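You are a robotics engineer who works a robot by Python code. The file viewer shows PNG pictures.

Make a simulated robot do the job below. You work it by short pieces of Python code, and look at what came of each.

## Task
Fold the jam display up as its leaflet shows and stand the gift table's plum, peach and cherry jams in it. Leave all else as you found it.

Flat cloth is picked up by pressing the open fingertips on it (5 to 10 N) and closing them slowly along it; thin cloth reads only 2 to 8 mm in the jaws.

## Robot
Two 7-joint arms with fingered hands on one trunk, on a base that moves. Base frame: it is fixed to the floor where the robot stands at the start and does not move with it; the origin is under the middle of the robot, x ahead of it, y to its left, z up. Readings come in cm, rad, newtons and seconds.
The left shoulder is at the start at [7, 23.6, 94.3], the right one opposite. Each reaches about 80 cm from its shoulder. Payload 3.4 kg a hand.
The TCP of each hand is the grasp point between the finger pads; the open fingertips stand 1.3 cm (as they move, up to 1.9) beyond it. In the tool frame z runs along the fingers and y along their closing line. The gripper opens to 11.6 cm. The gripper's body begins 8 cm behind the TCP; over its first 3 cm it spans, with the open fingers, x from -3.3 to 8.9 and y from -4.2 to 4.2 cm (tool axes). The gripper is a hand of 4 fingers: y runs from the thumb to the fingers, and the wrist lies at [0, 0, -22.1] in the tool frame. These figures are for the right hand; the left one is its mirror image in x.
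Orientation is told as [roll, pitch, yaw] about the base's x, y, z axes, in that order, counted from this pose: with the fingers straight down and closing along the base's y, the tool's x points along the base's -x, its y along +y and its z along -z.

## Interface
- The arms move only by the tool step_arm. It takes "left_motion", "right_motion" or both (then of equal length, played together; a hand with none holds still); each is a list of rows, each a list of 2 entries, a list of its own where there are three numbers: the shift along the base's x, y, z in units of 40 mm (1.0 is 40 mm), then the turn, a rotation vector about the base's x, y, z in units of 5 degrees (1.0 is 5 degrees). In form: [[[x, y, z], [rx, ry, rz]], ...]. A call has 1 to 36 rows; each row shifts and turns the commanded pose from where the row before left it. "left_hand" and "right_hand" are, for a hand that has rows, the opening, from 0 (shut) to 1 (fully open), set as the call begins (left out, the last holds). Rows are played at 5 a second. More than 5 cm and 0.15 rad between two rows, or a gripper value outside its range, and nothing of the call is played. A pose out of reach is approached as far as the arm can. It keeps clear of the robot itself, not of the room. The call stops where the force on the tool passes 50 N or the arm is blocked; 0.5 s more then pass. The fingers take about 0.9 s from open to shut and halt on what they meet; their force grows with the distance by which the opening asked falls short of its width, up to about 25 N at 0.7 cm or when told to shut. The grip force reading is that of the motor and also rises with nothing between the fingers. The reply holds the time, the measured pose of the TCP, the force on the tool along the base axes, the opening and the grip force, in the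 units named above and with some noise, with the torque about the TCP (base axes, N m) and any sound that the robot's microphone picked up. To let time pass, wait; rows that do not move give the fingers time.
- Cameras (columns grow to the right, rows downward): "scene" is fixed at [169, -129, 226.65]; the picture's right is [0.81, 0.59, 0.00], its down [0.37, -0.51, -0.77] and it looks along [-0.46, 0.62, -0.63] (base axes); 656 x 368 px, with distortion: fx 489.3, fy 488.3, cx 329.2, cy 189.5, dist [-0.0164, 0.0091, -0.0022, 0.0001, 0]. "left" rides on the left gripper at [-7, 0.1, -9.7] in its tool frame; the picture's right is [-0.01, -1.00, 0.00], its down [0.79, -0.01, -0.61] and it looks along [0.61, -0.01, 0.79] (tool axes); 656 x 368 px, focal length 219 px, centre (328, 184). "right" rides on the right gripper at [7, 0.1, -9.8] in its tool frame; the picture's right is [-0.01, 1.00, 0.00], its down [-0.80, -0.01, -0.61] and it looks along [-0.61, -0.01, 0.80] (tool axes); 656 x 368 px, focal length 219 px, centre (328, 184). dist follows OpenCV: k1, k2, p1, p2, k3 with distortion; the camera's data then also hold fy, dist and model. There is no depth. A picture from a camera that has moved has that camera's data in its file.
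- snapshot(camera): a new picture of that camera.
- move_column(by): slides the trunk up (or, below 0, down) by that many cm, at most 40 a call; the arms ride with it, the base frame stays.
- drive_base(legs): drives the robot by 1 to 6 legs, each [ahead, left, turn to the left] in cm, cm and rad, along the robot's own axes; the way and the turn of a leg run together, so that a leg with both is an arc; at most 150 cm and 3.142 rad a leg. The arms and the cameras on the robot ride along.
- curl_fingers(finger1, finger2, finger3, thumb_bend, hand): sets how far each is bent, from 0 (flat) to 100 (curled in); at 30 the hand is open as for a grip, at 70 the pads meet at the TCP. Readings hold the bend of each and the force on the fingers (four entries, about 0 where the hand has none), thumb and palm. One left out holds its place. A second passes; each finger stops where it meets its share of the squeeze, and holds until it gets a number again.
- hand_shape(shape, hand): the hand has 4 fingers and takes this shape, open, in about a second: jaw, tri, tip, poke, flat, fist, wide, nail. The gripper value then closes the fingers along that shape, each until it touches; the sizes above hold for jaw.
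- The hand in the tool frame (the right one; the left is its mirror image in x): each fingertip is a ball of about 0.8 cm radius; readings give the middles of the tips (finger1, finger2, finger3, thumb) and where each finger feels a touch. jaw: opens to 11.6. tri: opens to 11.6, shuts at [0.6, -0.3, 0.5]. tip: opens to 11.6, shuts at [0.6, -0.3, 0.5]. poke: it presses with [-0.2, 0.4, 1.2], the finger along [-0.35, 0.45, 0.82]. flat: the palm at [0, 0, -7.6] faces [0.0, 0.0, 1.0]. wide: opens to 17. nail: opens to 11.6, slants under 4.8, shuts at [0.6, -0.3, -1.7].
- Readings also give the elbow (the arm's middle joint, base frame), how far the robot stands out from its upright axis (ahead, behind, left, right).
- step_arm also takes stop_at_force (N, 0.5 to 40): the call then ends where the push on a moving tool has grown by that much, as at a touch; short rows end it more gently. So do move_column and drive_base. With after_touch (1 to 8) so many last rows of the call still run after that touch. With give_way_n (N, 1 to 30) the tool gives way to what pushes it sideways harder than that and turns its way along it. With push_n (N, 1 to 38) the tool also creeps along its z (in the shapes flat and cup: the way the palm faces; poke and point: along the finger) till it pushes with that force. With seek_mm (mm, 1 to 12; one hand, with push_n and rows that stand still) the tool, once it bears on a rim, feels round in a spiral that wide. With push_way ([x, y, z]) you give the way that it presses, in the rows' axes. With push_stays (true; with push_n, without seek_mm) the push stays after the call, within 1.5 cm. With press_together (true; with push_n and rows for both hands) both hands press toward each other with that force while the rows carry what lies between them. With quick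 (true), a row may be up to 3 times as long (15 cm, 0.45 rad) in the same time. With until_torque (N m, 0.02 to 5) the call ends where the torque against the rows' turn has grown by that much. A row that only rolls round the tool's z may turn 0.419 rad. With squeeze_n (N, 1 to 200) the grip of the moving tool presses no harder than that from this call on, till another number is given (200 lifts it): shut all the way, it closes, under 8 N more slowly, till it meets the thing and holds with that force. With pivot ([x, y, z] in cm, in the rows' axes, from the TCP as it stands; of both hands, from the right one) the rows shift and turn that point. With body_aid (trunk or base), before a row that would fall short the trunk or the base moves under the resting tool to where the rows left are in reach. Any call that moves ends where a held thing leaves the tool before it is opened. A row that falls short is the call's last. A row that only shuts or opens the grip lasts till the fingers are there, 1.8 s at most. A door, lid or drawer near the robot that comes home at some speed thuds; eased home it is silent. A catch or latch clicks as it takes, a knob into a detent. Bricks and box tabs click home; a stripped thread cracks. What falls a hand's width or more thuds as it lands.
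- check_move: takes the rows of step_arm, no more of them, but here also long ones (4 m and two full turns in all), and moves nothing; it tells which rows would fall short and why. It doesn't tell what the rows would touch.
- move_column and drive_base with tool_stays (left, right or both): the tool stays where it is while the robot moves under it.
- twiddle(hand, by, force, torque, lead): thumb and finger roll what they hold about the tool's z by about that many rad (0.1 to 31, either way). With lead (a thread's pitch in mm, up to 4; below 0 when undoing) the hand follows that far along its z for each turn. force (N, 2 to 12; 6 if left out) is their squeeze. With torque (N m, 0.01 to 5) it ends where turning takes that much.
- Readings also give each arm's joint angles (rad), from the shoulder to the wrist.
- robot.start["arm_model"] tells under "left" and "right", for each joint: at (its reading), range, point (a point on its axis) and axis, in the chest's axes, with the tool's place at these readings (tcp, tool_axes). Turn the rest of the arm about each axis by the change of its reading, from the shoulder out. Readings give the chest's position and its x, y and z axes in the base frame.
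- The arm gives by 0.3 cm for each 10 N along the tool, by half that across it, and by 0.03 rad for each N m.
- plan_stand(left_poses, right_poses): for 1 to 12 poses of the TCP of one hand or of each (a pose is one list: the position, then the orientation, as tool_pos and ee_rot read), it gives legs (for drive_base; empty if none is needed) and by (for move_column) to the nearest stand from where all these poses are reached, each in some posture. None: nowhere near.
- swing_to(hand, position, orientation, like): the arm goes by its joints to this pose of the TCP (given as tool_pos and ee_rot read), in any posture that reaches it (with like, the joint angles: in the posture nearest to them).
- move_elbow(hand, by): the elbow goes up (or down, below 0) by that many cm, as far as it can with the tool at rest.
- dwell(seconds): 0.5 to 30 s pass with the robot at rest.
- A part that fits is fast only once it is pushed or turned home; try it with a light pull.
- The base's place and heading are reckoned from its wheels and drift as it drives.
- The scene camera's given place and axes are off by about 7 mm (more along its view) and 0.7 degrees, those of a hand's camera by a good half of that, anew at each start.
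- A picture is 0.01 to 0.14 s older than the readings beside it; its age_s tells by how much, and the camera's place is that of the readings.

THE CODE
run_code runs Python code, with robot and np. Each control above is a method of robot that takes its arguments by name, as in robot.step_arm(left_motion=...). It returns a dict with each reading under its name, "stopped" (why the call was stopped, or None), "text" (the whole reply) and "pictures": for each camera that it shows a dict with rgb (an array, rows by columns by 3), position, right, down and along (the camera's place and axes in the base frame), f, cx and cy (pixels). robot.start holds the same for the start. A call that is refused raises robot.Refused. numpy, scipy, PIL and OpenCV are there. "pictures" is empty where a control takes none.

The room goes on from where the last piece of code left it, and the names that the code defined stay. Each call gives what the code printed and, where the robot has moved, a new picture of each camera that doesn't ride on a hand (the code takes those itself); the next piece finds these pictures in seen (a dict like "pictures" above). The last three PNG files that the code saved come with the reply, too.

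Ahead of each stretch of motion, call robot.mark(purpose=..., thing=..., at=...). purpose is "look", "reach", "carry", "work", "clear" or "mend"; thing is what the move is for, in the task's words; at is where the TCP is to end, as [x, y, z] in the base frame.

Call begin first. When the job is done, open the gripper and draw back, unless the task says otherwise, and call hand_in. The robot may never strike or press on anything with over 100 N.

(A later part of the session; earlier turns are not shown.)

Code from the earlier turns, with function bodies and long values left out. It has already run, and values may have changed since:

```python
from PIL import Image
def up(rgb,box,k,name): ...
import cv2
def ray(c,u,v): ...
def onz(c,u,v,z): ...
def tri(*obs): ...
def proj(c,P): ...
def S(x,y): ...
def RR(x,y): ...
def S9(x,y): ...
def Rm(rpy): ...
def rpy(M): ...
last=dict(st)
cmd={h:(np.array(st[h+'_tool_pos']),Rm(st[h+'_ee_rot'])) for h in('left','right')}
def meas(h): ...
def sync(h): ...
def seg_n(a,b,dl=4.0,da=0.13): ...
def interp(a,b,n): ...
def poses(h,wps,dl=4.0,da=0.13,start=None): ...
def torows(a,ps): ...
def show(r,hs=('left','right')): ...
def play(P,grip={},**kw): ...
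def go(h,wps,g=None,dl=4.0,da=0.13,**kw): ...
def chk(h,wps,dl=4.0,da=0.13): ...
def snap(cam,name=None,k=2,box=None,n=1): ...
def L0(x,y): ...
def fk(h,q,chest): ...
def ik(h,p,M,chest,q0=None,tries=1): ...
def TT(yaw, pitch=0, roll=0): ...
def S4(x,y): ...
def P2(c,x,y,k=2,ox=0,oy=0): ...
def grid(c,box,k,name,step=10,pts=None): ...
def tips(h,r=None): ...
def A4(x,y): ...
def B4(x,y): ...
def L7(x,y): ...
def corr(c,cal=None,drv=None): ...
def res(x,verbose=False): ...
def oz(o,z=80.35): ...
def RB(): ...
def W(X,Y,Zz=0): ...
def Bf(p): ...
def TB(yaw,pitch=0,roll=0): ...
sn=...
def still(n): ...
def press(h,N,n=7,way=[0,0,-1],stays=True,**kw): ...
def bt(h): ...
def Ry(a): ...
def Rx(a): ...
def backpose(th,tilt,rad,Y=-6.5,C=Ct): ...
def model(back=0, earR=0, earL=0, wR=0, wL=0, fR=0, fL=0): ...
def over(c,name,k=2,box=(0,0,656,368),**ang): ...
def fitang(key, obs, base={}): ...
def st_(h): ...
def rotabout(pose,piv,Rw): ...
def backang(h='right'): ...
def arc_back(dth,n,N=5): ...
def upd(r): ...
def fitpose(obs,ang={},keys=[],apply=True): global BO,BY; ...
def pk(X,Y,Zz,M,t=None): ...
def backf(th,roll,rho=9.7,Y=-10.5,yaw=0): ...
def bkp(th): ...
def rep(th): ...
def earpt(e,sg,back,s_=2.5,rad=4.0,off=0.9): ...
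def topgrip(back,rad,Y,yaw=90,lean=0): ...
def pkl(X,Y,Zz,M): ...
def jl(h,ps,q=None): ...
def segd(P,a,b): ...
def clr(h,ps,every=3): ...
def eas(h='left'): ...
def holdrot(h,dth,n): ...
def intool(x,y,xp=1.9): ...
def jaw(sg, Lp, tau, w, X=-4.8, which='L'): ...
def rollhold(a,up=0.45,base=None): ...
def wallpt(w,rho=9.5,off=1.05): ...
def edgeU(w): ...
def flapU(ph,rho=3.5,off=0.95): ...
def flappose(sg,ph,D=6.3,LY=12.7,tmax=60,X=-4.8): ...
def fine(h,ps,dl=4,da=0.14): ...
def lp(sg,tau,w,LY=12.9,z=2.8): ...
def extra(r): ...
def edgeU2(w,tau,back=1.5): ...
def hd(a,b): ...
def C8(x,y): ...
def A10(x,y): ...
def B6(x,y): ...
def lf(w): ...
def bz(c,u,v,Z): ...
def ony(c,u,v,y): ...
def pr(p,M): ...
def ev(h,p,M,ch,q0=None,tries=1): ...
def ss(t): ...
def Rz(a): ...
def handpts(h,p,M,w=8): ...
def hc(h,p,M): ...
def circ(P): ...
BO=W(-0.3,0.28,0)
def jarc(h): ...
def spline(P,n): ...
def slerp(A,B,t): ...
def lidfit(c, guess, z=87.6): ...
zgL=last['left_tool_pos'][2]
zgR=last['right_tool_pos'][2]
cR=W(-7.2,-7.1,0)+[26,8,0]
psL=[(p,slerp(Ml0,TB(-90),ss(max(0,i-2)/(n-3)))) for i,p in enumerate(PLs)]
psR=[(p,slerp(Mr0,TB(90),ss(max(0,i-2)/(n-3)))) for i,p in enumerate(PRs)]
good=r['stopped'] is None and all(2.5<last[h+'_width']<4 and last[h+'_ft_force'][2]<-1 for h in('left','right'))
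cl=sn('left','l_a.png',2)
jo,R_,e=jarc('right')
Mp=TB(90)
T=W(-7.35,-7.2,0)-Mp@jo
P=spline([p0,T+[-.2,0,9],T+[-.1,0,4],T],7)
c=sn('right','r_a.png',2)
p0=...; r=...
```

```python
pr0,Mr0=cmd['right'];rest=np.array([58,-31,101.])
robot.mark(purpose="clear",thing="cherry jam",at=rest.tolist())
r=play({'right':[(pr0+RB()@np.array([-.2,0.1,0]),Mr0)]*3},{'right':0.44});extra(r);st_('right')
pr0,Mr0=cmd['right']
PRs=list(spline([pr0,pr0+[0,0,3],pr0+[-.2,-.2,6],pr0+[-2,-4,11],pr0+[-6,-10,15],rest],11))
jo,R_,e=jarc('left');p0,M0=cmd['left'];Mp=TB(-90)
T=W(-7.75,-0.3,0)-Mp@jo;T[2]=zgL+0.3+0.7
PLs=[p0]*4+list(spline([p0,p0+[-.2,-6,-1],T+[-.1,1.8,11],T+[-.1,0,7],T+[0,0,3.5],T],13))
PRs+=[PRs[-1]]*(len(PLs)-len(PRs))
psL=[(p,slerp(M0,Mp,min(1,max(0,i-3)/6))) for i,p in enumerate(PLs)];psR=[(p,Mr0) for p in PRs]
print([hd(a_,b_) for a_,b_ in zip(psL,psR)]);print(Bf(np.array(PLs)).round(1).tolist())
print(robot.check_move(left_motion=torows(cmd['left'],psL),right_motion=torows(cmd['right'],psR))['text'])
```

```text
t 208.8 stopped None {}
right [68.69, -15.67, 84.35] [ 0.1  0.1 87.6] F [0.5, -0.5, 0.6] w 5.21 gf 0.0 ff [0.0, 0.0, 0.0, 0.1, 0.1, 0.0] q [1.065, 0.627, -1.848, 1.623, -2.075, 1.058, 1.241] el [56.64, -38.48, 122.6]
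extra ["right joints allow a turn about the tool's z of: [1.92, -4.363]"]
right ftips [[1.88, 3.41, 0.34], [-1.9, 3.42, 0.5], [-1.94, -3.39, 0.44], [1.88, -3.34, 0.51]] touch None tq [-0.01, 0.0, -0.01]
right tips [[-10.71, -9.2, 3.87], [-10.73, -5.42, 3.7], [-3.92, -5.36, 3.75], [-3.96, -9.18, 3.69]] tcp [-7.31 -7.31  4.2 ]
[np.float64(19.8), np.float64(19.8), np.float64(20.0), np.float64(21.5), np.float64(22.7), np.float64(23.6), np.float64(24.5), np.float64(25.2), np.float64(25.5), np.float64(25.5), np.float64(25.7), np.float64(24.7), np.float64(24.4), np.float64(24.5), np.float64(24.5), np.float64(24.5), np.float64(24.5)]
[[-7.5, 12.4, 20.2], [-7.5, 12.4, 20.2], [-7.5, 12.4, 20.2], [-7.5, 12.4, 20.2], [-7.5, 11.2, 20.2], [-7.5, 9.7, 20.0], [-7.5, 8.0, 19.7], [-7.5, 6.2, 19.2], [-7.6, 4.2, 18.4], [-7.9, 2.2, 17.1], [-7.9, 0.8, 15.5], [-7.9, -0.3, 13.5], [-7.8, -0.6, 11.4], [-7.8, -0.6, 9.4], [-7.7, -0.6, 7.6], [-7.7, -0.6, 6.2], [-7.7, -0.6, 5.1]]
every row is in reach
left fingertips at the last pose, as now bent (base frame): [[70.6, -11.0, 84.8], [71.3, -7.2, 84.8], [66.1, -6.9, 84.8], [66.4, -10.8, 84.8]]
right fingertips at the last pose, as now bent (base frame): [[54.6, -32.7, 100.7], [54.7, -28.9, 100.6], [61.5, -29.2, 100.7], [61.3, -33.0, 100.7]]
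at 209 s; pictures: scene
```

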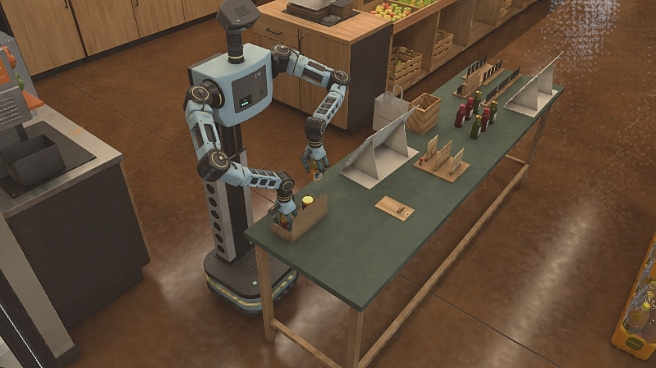

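```python
robot.mark(purpose="carry",thing="peach jam",at=(T-[0,0,.7]).round(1).tolist())
r=play({'left':psL,'right':psR});extra(r);st_('left')
c=sn('right','r_a.png',2);cl=sn('left','l_a.png',2)
if r['stopped'] is None and abs(last['left_ft_force'][0])<2 and abs(last['left_ft_force'][1])<2 and last['left_ft_force'][2]<-.5:
    p0,M0=cmd['left'];r=play({'left':[(p0+[0,0,-0.3*i],M0) for i in range(1,6)]},stop_at_force=3);extra(r);st_('left')
```

```text
t 212.9 stopped None {}
left [68.61, -8.85, 85.3] [ -0.2  -0.1 -92.6] F [-0.1, 0.7, -1.8] w 3.27 gf 15.2 ff [13.1, 16.7, 18.6, 0.0, 17.1, 0.1] q [0.998, -0.086, -1.768, 1.068, -2.033, 1.194, -1.897] el [57.92, 17.47, 119.87]
right [58.01, -30.95, 101.0] [ 0.1 -0.1 87.6] F [-0.7, 0.9, -0.9] w 5.16 gf 0.1 ff [0.1, 0.0, 0.0, 0.1, 0.0, 0.0] q [1.258, 1.571, -1.752, 2.445, -1.965, 1.264, 0.988] el [38.96, -52.0, 133.71]
extra ["left joints allow a turn about the tool's z of: [1.047, -4.712]", "right joints allow a turn about the tool's z of: [1.92, -3.84]"]
left ftips [[-1.95, 2.11, 0.47], [1.89, 2.58, 0.43], [1.89, -2.61, 0.44], [-1.87, -2.13, 0.4]] touch [[-1.45, 1.73, 0.4], [1.66, 2.11, 0.4], [1.61, -2.32, 0.42], [-1.49, -1.81, 0.38]] tq [0.01, -0.02, 0.03]
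left tips [[-5.59, -2.45, 4.68], [-5.12, 1.39, 4.71], [-10.31, 1.39, 4.71], [-9.83, -2.37, 4.76]] tcp [-7.7  -0.5   5.15]
t 214.4 stopped stopped in row 5 (left hand): the force on the tool changed by as much as was asked; the commanded pose now lies on the row's line, as far along as the tool got {}
left [68.52, -9.11, 84.47] [ -0.2  -0.1 -92.6] F [0.1, -1.0, -0.7] w 3.27 gf 15.2 ff [13.1, 16.6, 18.5, 0.1, 17.3, 0.0] q [0.984, -0.101, -1.773, 1.028, -2.033, 1.176, -1.913] el [57.8, 17.06, 119.5]
extra ["left joints allow a turn about the tool's z of: [1.047, -4.887]", "stopped in row 5 (left hand): the force on the tool changed by as much as was asked; the commanded pose now lies on the row's line, as far along as the tool got"]
left ftips [[-1.95, 2.11, 0.47], [1.89, 2.58, 0.43], [1.89, -2.61, 0.44], [-1.87, -2.13, 0.4]] touch [[-1.57, 1.71, 0.4], [1.67, 2.09, 0.42], [1.63, -2.25, 0.4], [-1.53, -1.72, 0.38]] tq [-0.04, 0.04, -0.03]
left tips [[-5.67, -2.72, 3.85], [-5.19, 1.12, 3.88], [-10.38, 1.13, 3.89], [-9.91, -2.63, 3.93]] tcp [-7.77 -0.76  4.32]
at 214 s; pictures: scene, r_a.png, l_a.png
```

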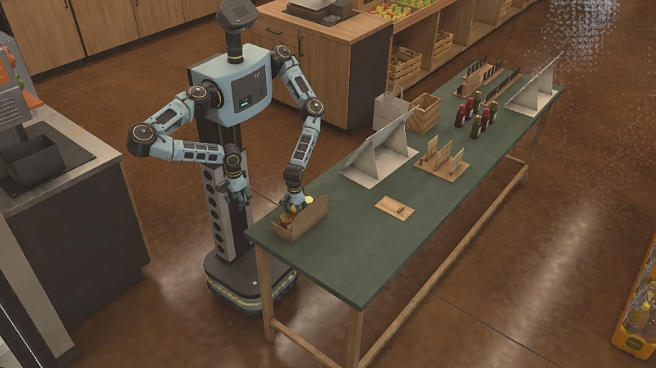

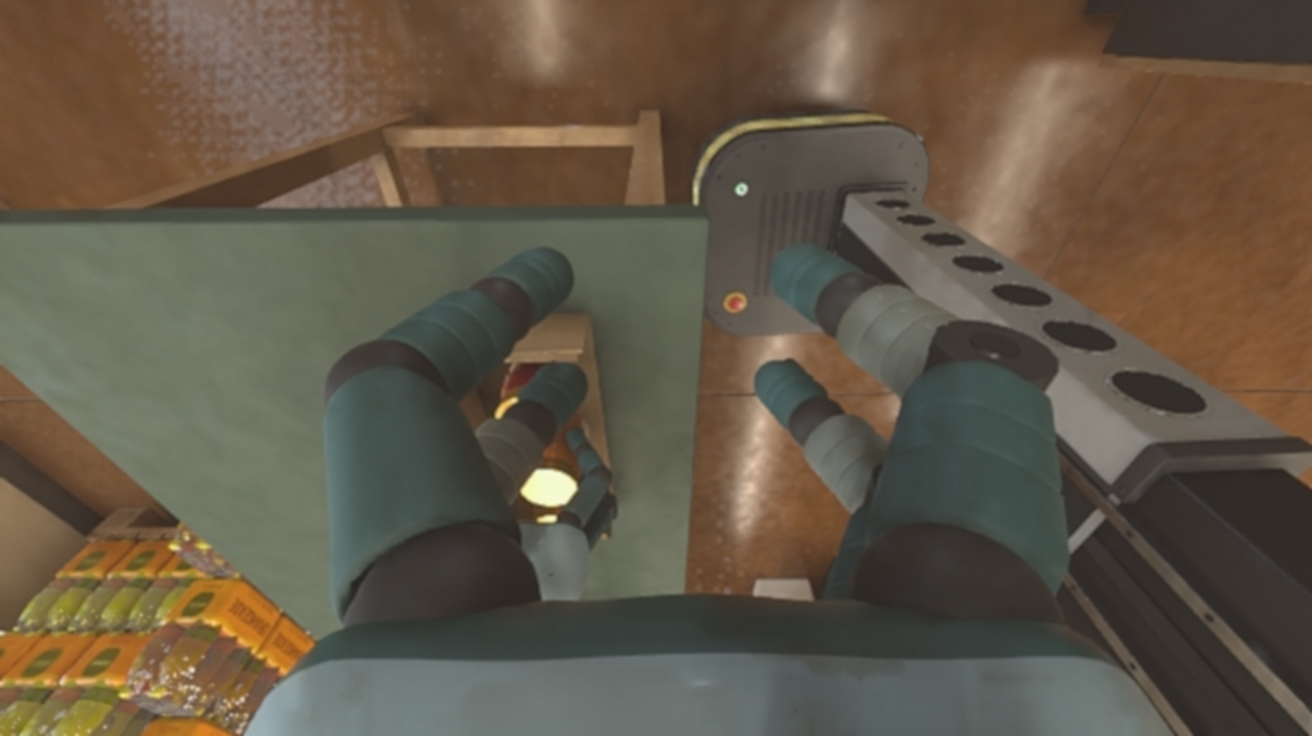

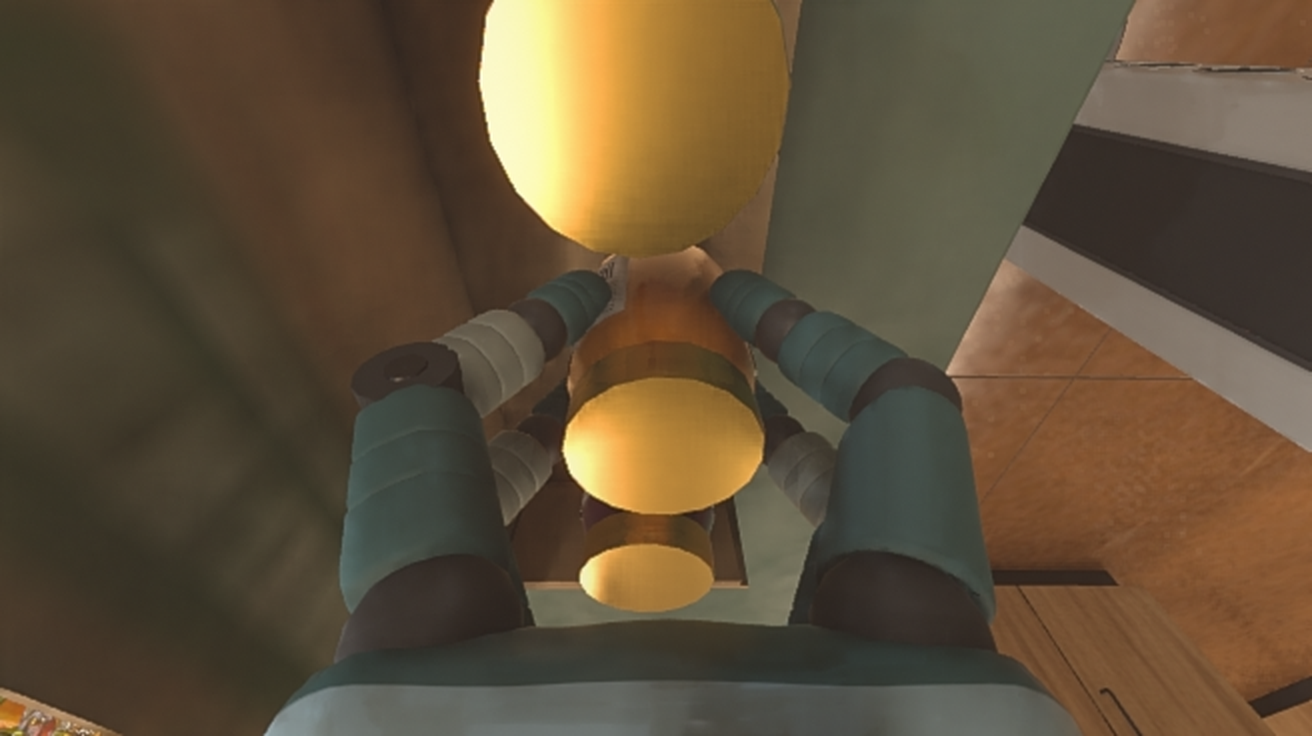

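```python
p0,M0=cmd['left'];rest=np.array([55,-5,104.])
robot.mark(purpose="clear",thing="peach jam",at=rest.tolist())
r=play({'left':[(p0+RB()@np.array([0.05,0.1,0]),M0)]*3},{'left':0.44});extra(r);st_('left')
if last['left_width']>4.6 and r['stopped'] is None:
    p0,M0=cmd['left']
    P=spline([p0,p0+[0,0,3],p0+[0,0,6],p0+[-2,.5,11],p0+[-7,2,16],rest],11)
    r=play({'left':[(p,M0) for p in P]});extra(r)
cl=sn('left','l_a.png',2,n=5);sF=sn('scene','s_a.png',7,(240,160,380,260),n=8);c=sn('right','r_a.png',2)
```

```text
t 215.7 stopped None {}
left [68.6, -9.03, 84.51] [ -0.2   0.  -92.6] F [0.1, -0.2, -0.2] w 5.15 gf 0.1 ff [0.0, 0.1, 0.0, 0.1, 0.1, 0.0] q [0.984, -0.099, -1.775, 1.028, -2.035, 1.175, -1.913] el [57.83, 16.87, 119.61]
extra ["left joints allow a turn about the tool's z of: [1.047, -4.887]"]
left ftips [[-1.89, 3.47, 0.49], [1.83, 3.45, 0.5], [1.95, -3.39, 0.59], [-1.94, -3.33, 0.37]] touch None tq [-0.01, 0.01, 0.02]
left tips [[-4.23, -2.57, 3.86], [-4.25, 1.15, 3.85], [-11.09, 1.27, 3.78], [-11.03, -2.62, 4.0]] tcp [-7.7  -0.68  4.36]
t 218.5 stopped None {}
left [55.13, -4.8, 103.95] [  0.1  -0.1 -92.8] F [0.4, 1.2, 0.2] w 5.1 gf 0.1 ff [0.0, 0.0, 0.0, 0.1, 0.1, 0.1] q [1.236, 0.201, -1.639, 2.087, -1.925, 1.614, -1.306] el [61.64, 24.91, 125.84]
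extra ["left joints allow a turn about the tool's z of: [1.745, -4.538]"]
at 218 s; pictures: scene, l_a.png, s_a.png, r_a.png
```

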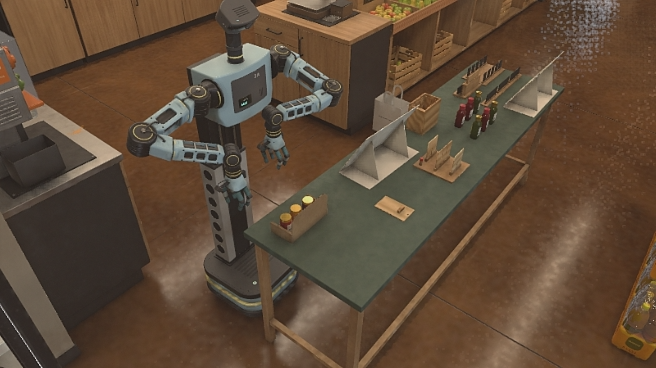

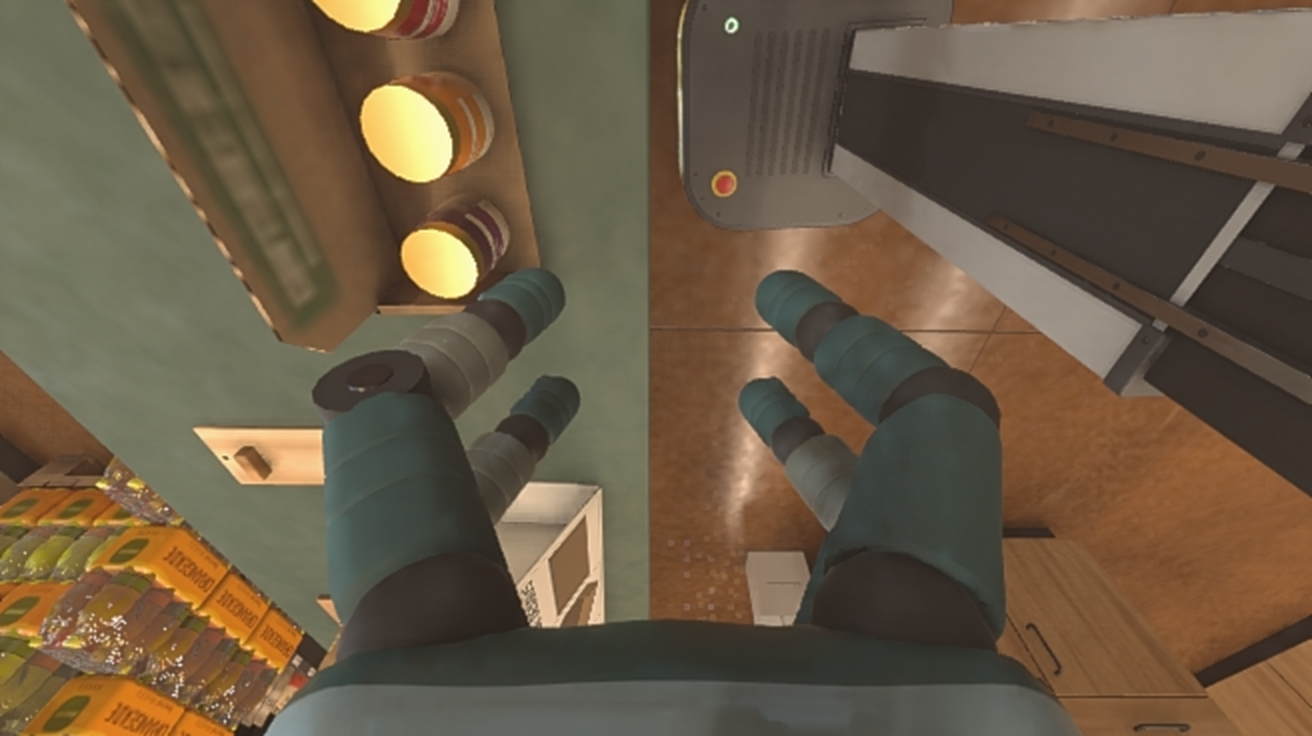

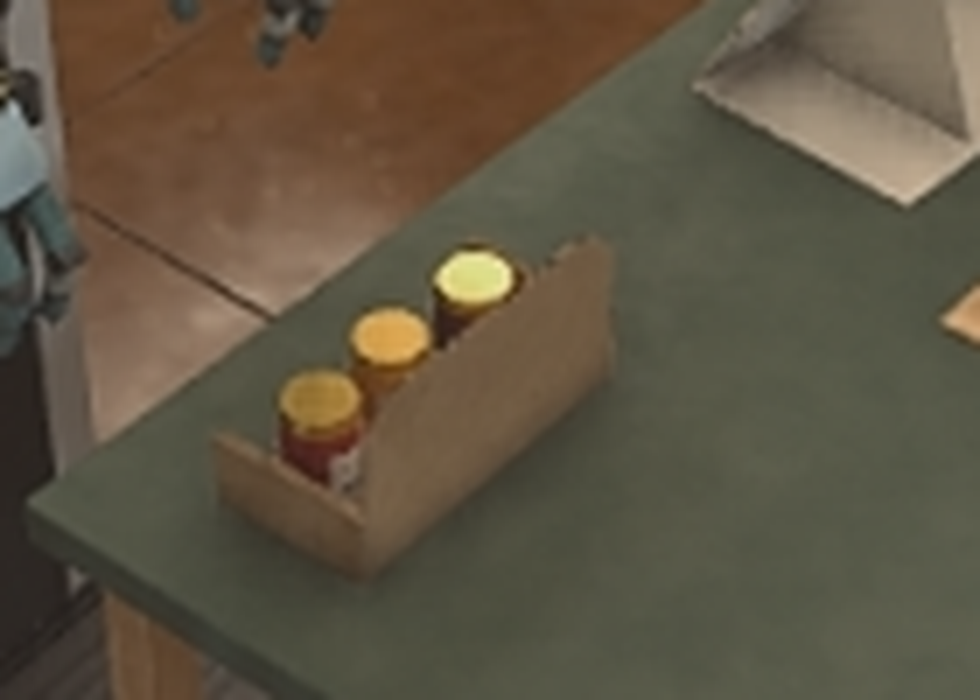

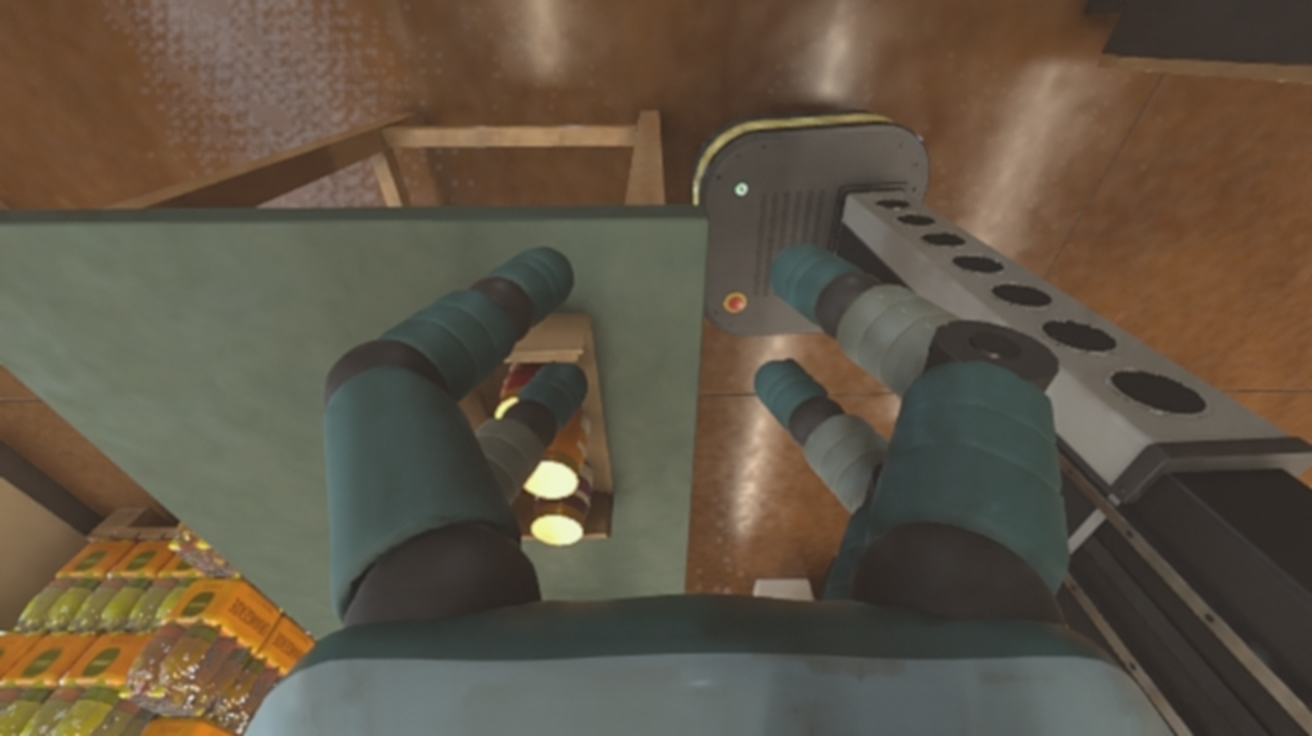

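```python
a0=robot.start['pictures']['scene']['rgb'];a1=sF['rgb'];box=(230,30,590,330)
A=Image.fromarray(a0).crop(box).resize((900,750),Image.BICUBIC);B=Image.fromarray(a1).crop(box).resize((900,750),Image.BICUBIC)
im=Image.new('RGB',(1800,750));im.paste(A,(0,0));im.paste(B,(900,0));im.save('cmp.png')
f=a1.astype(float).mean()/a0.astype(float).mean()
d=np.abs(cv2.GaussianBlur(a0.astype(np.float32)*f,(3,3),0)-cv2.GaussianBlur(a1.astype(np.float32),(3,3),0)).max(2)
Image.fromarray(np.clip(d*4,0,255).astype(np.uint8)).resize((1312,736)).save('diff.png')
```

```text
at 218 s; pictures: cmp.png, diff.png
```

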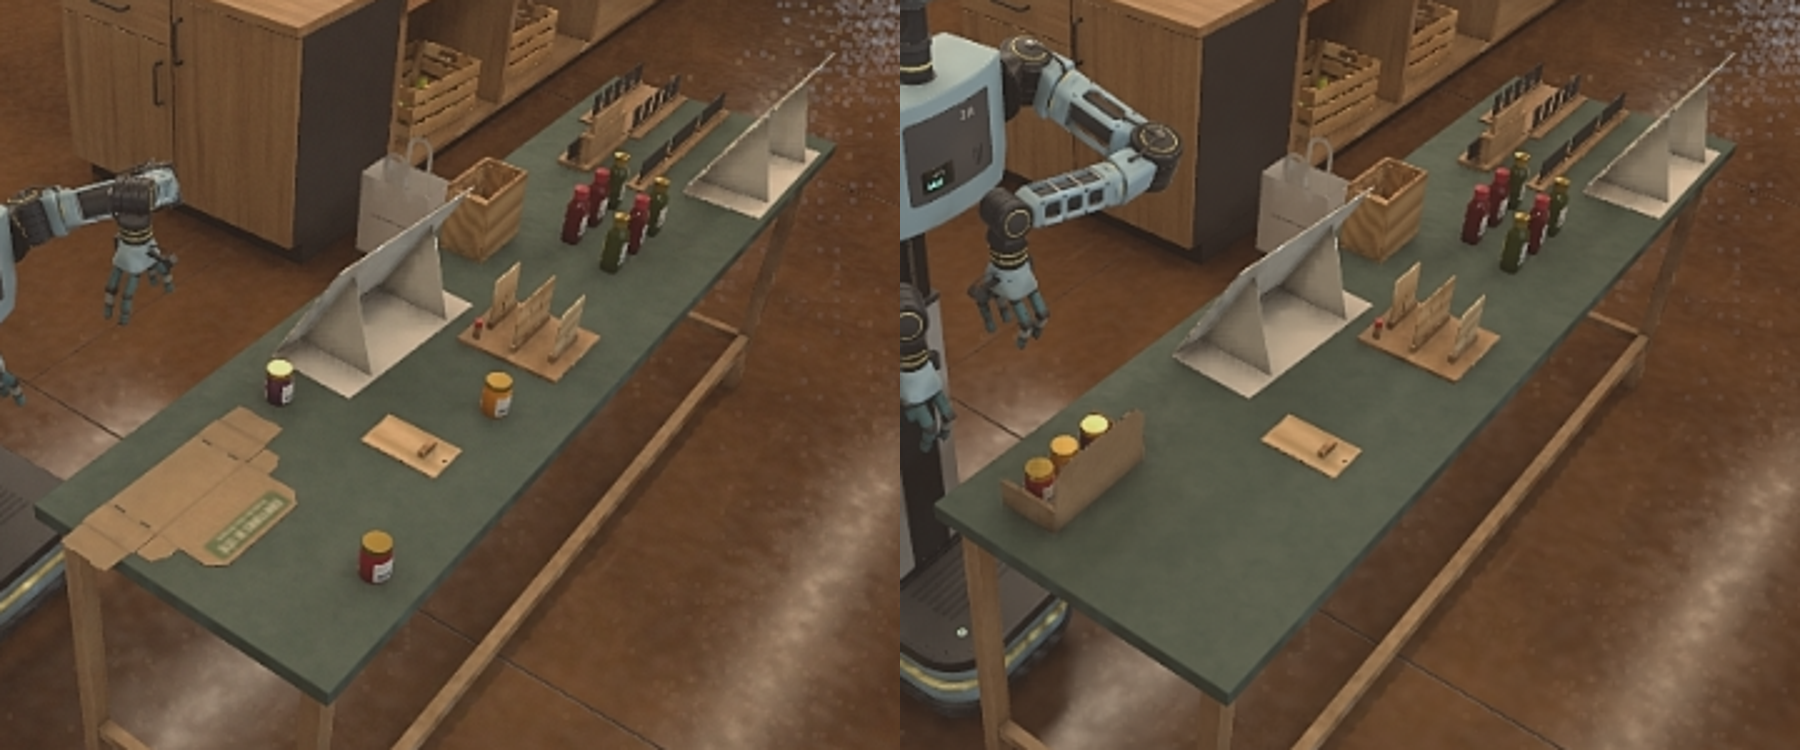

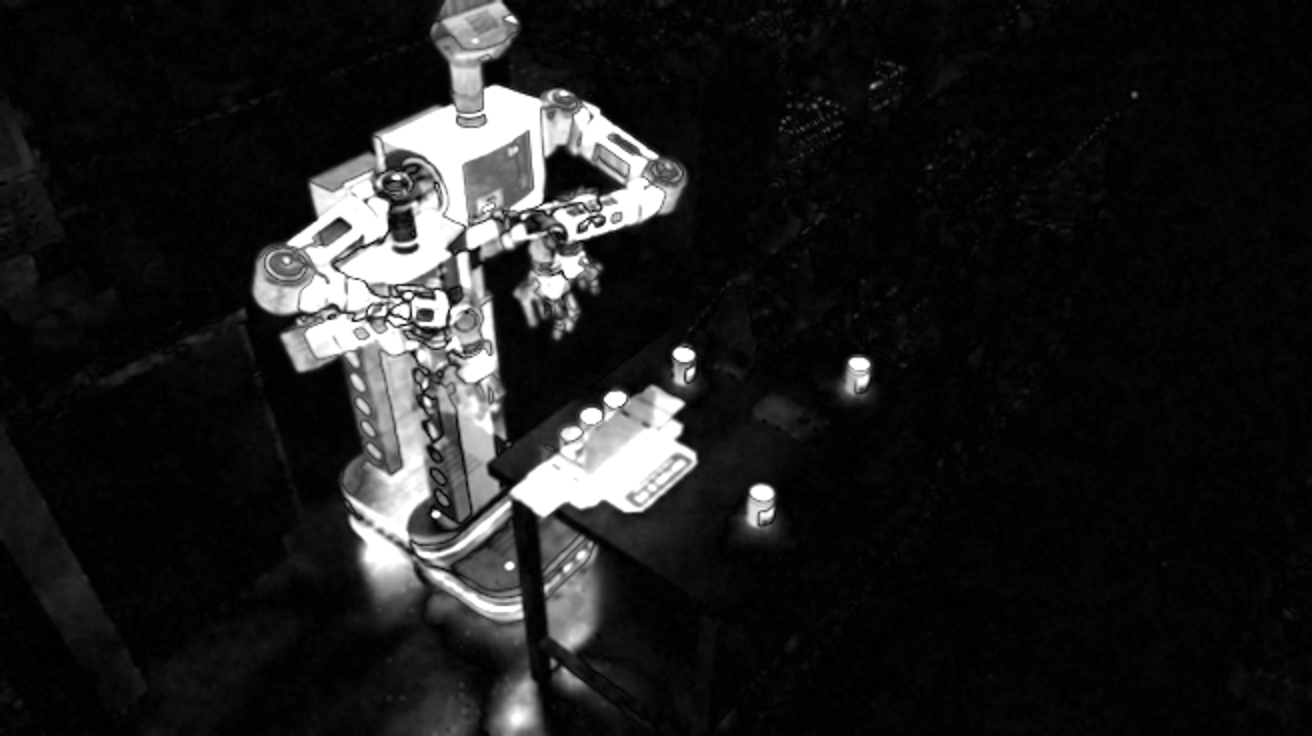

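Request:
hand_in()

```text
Handed in.
```

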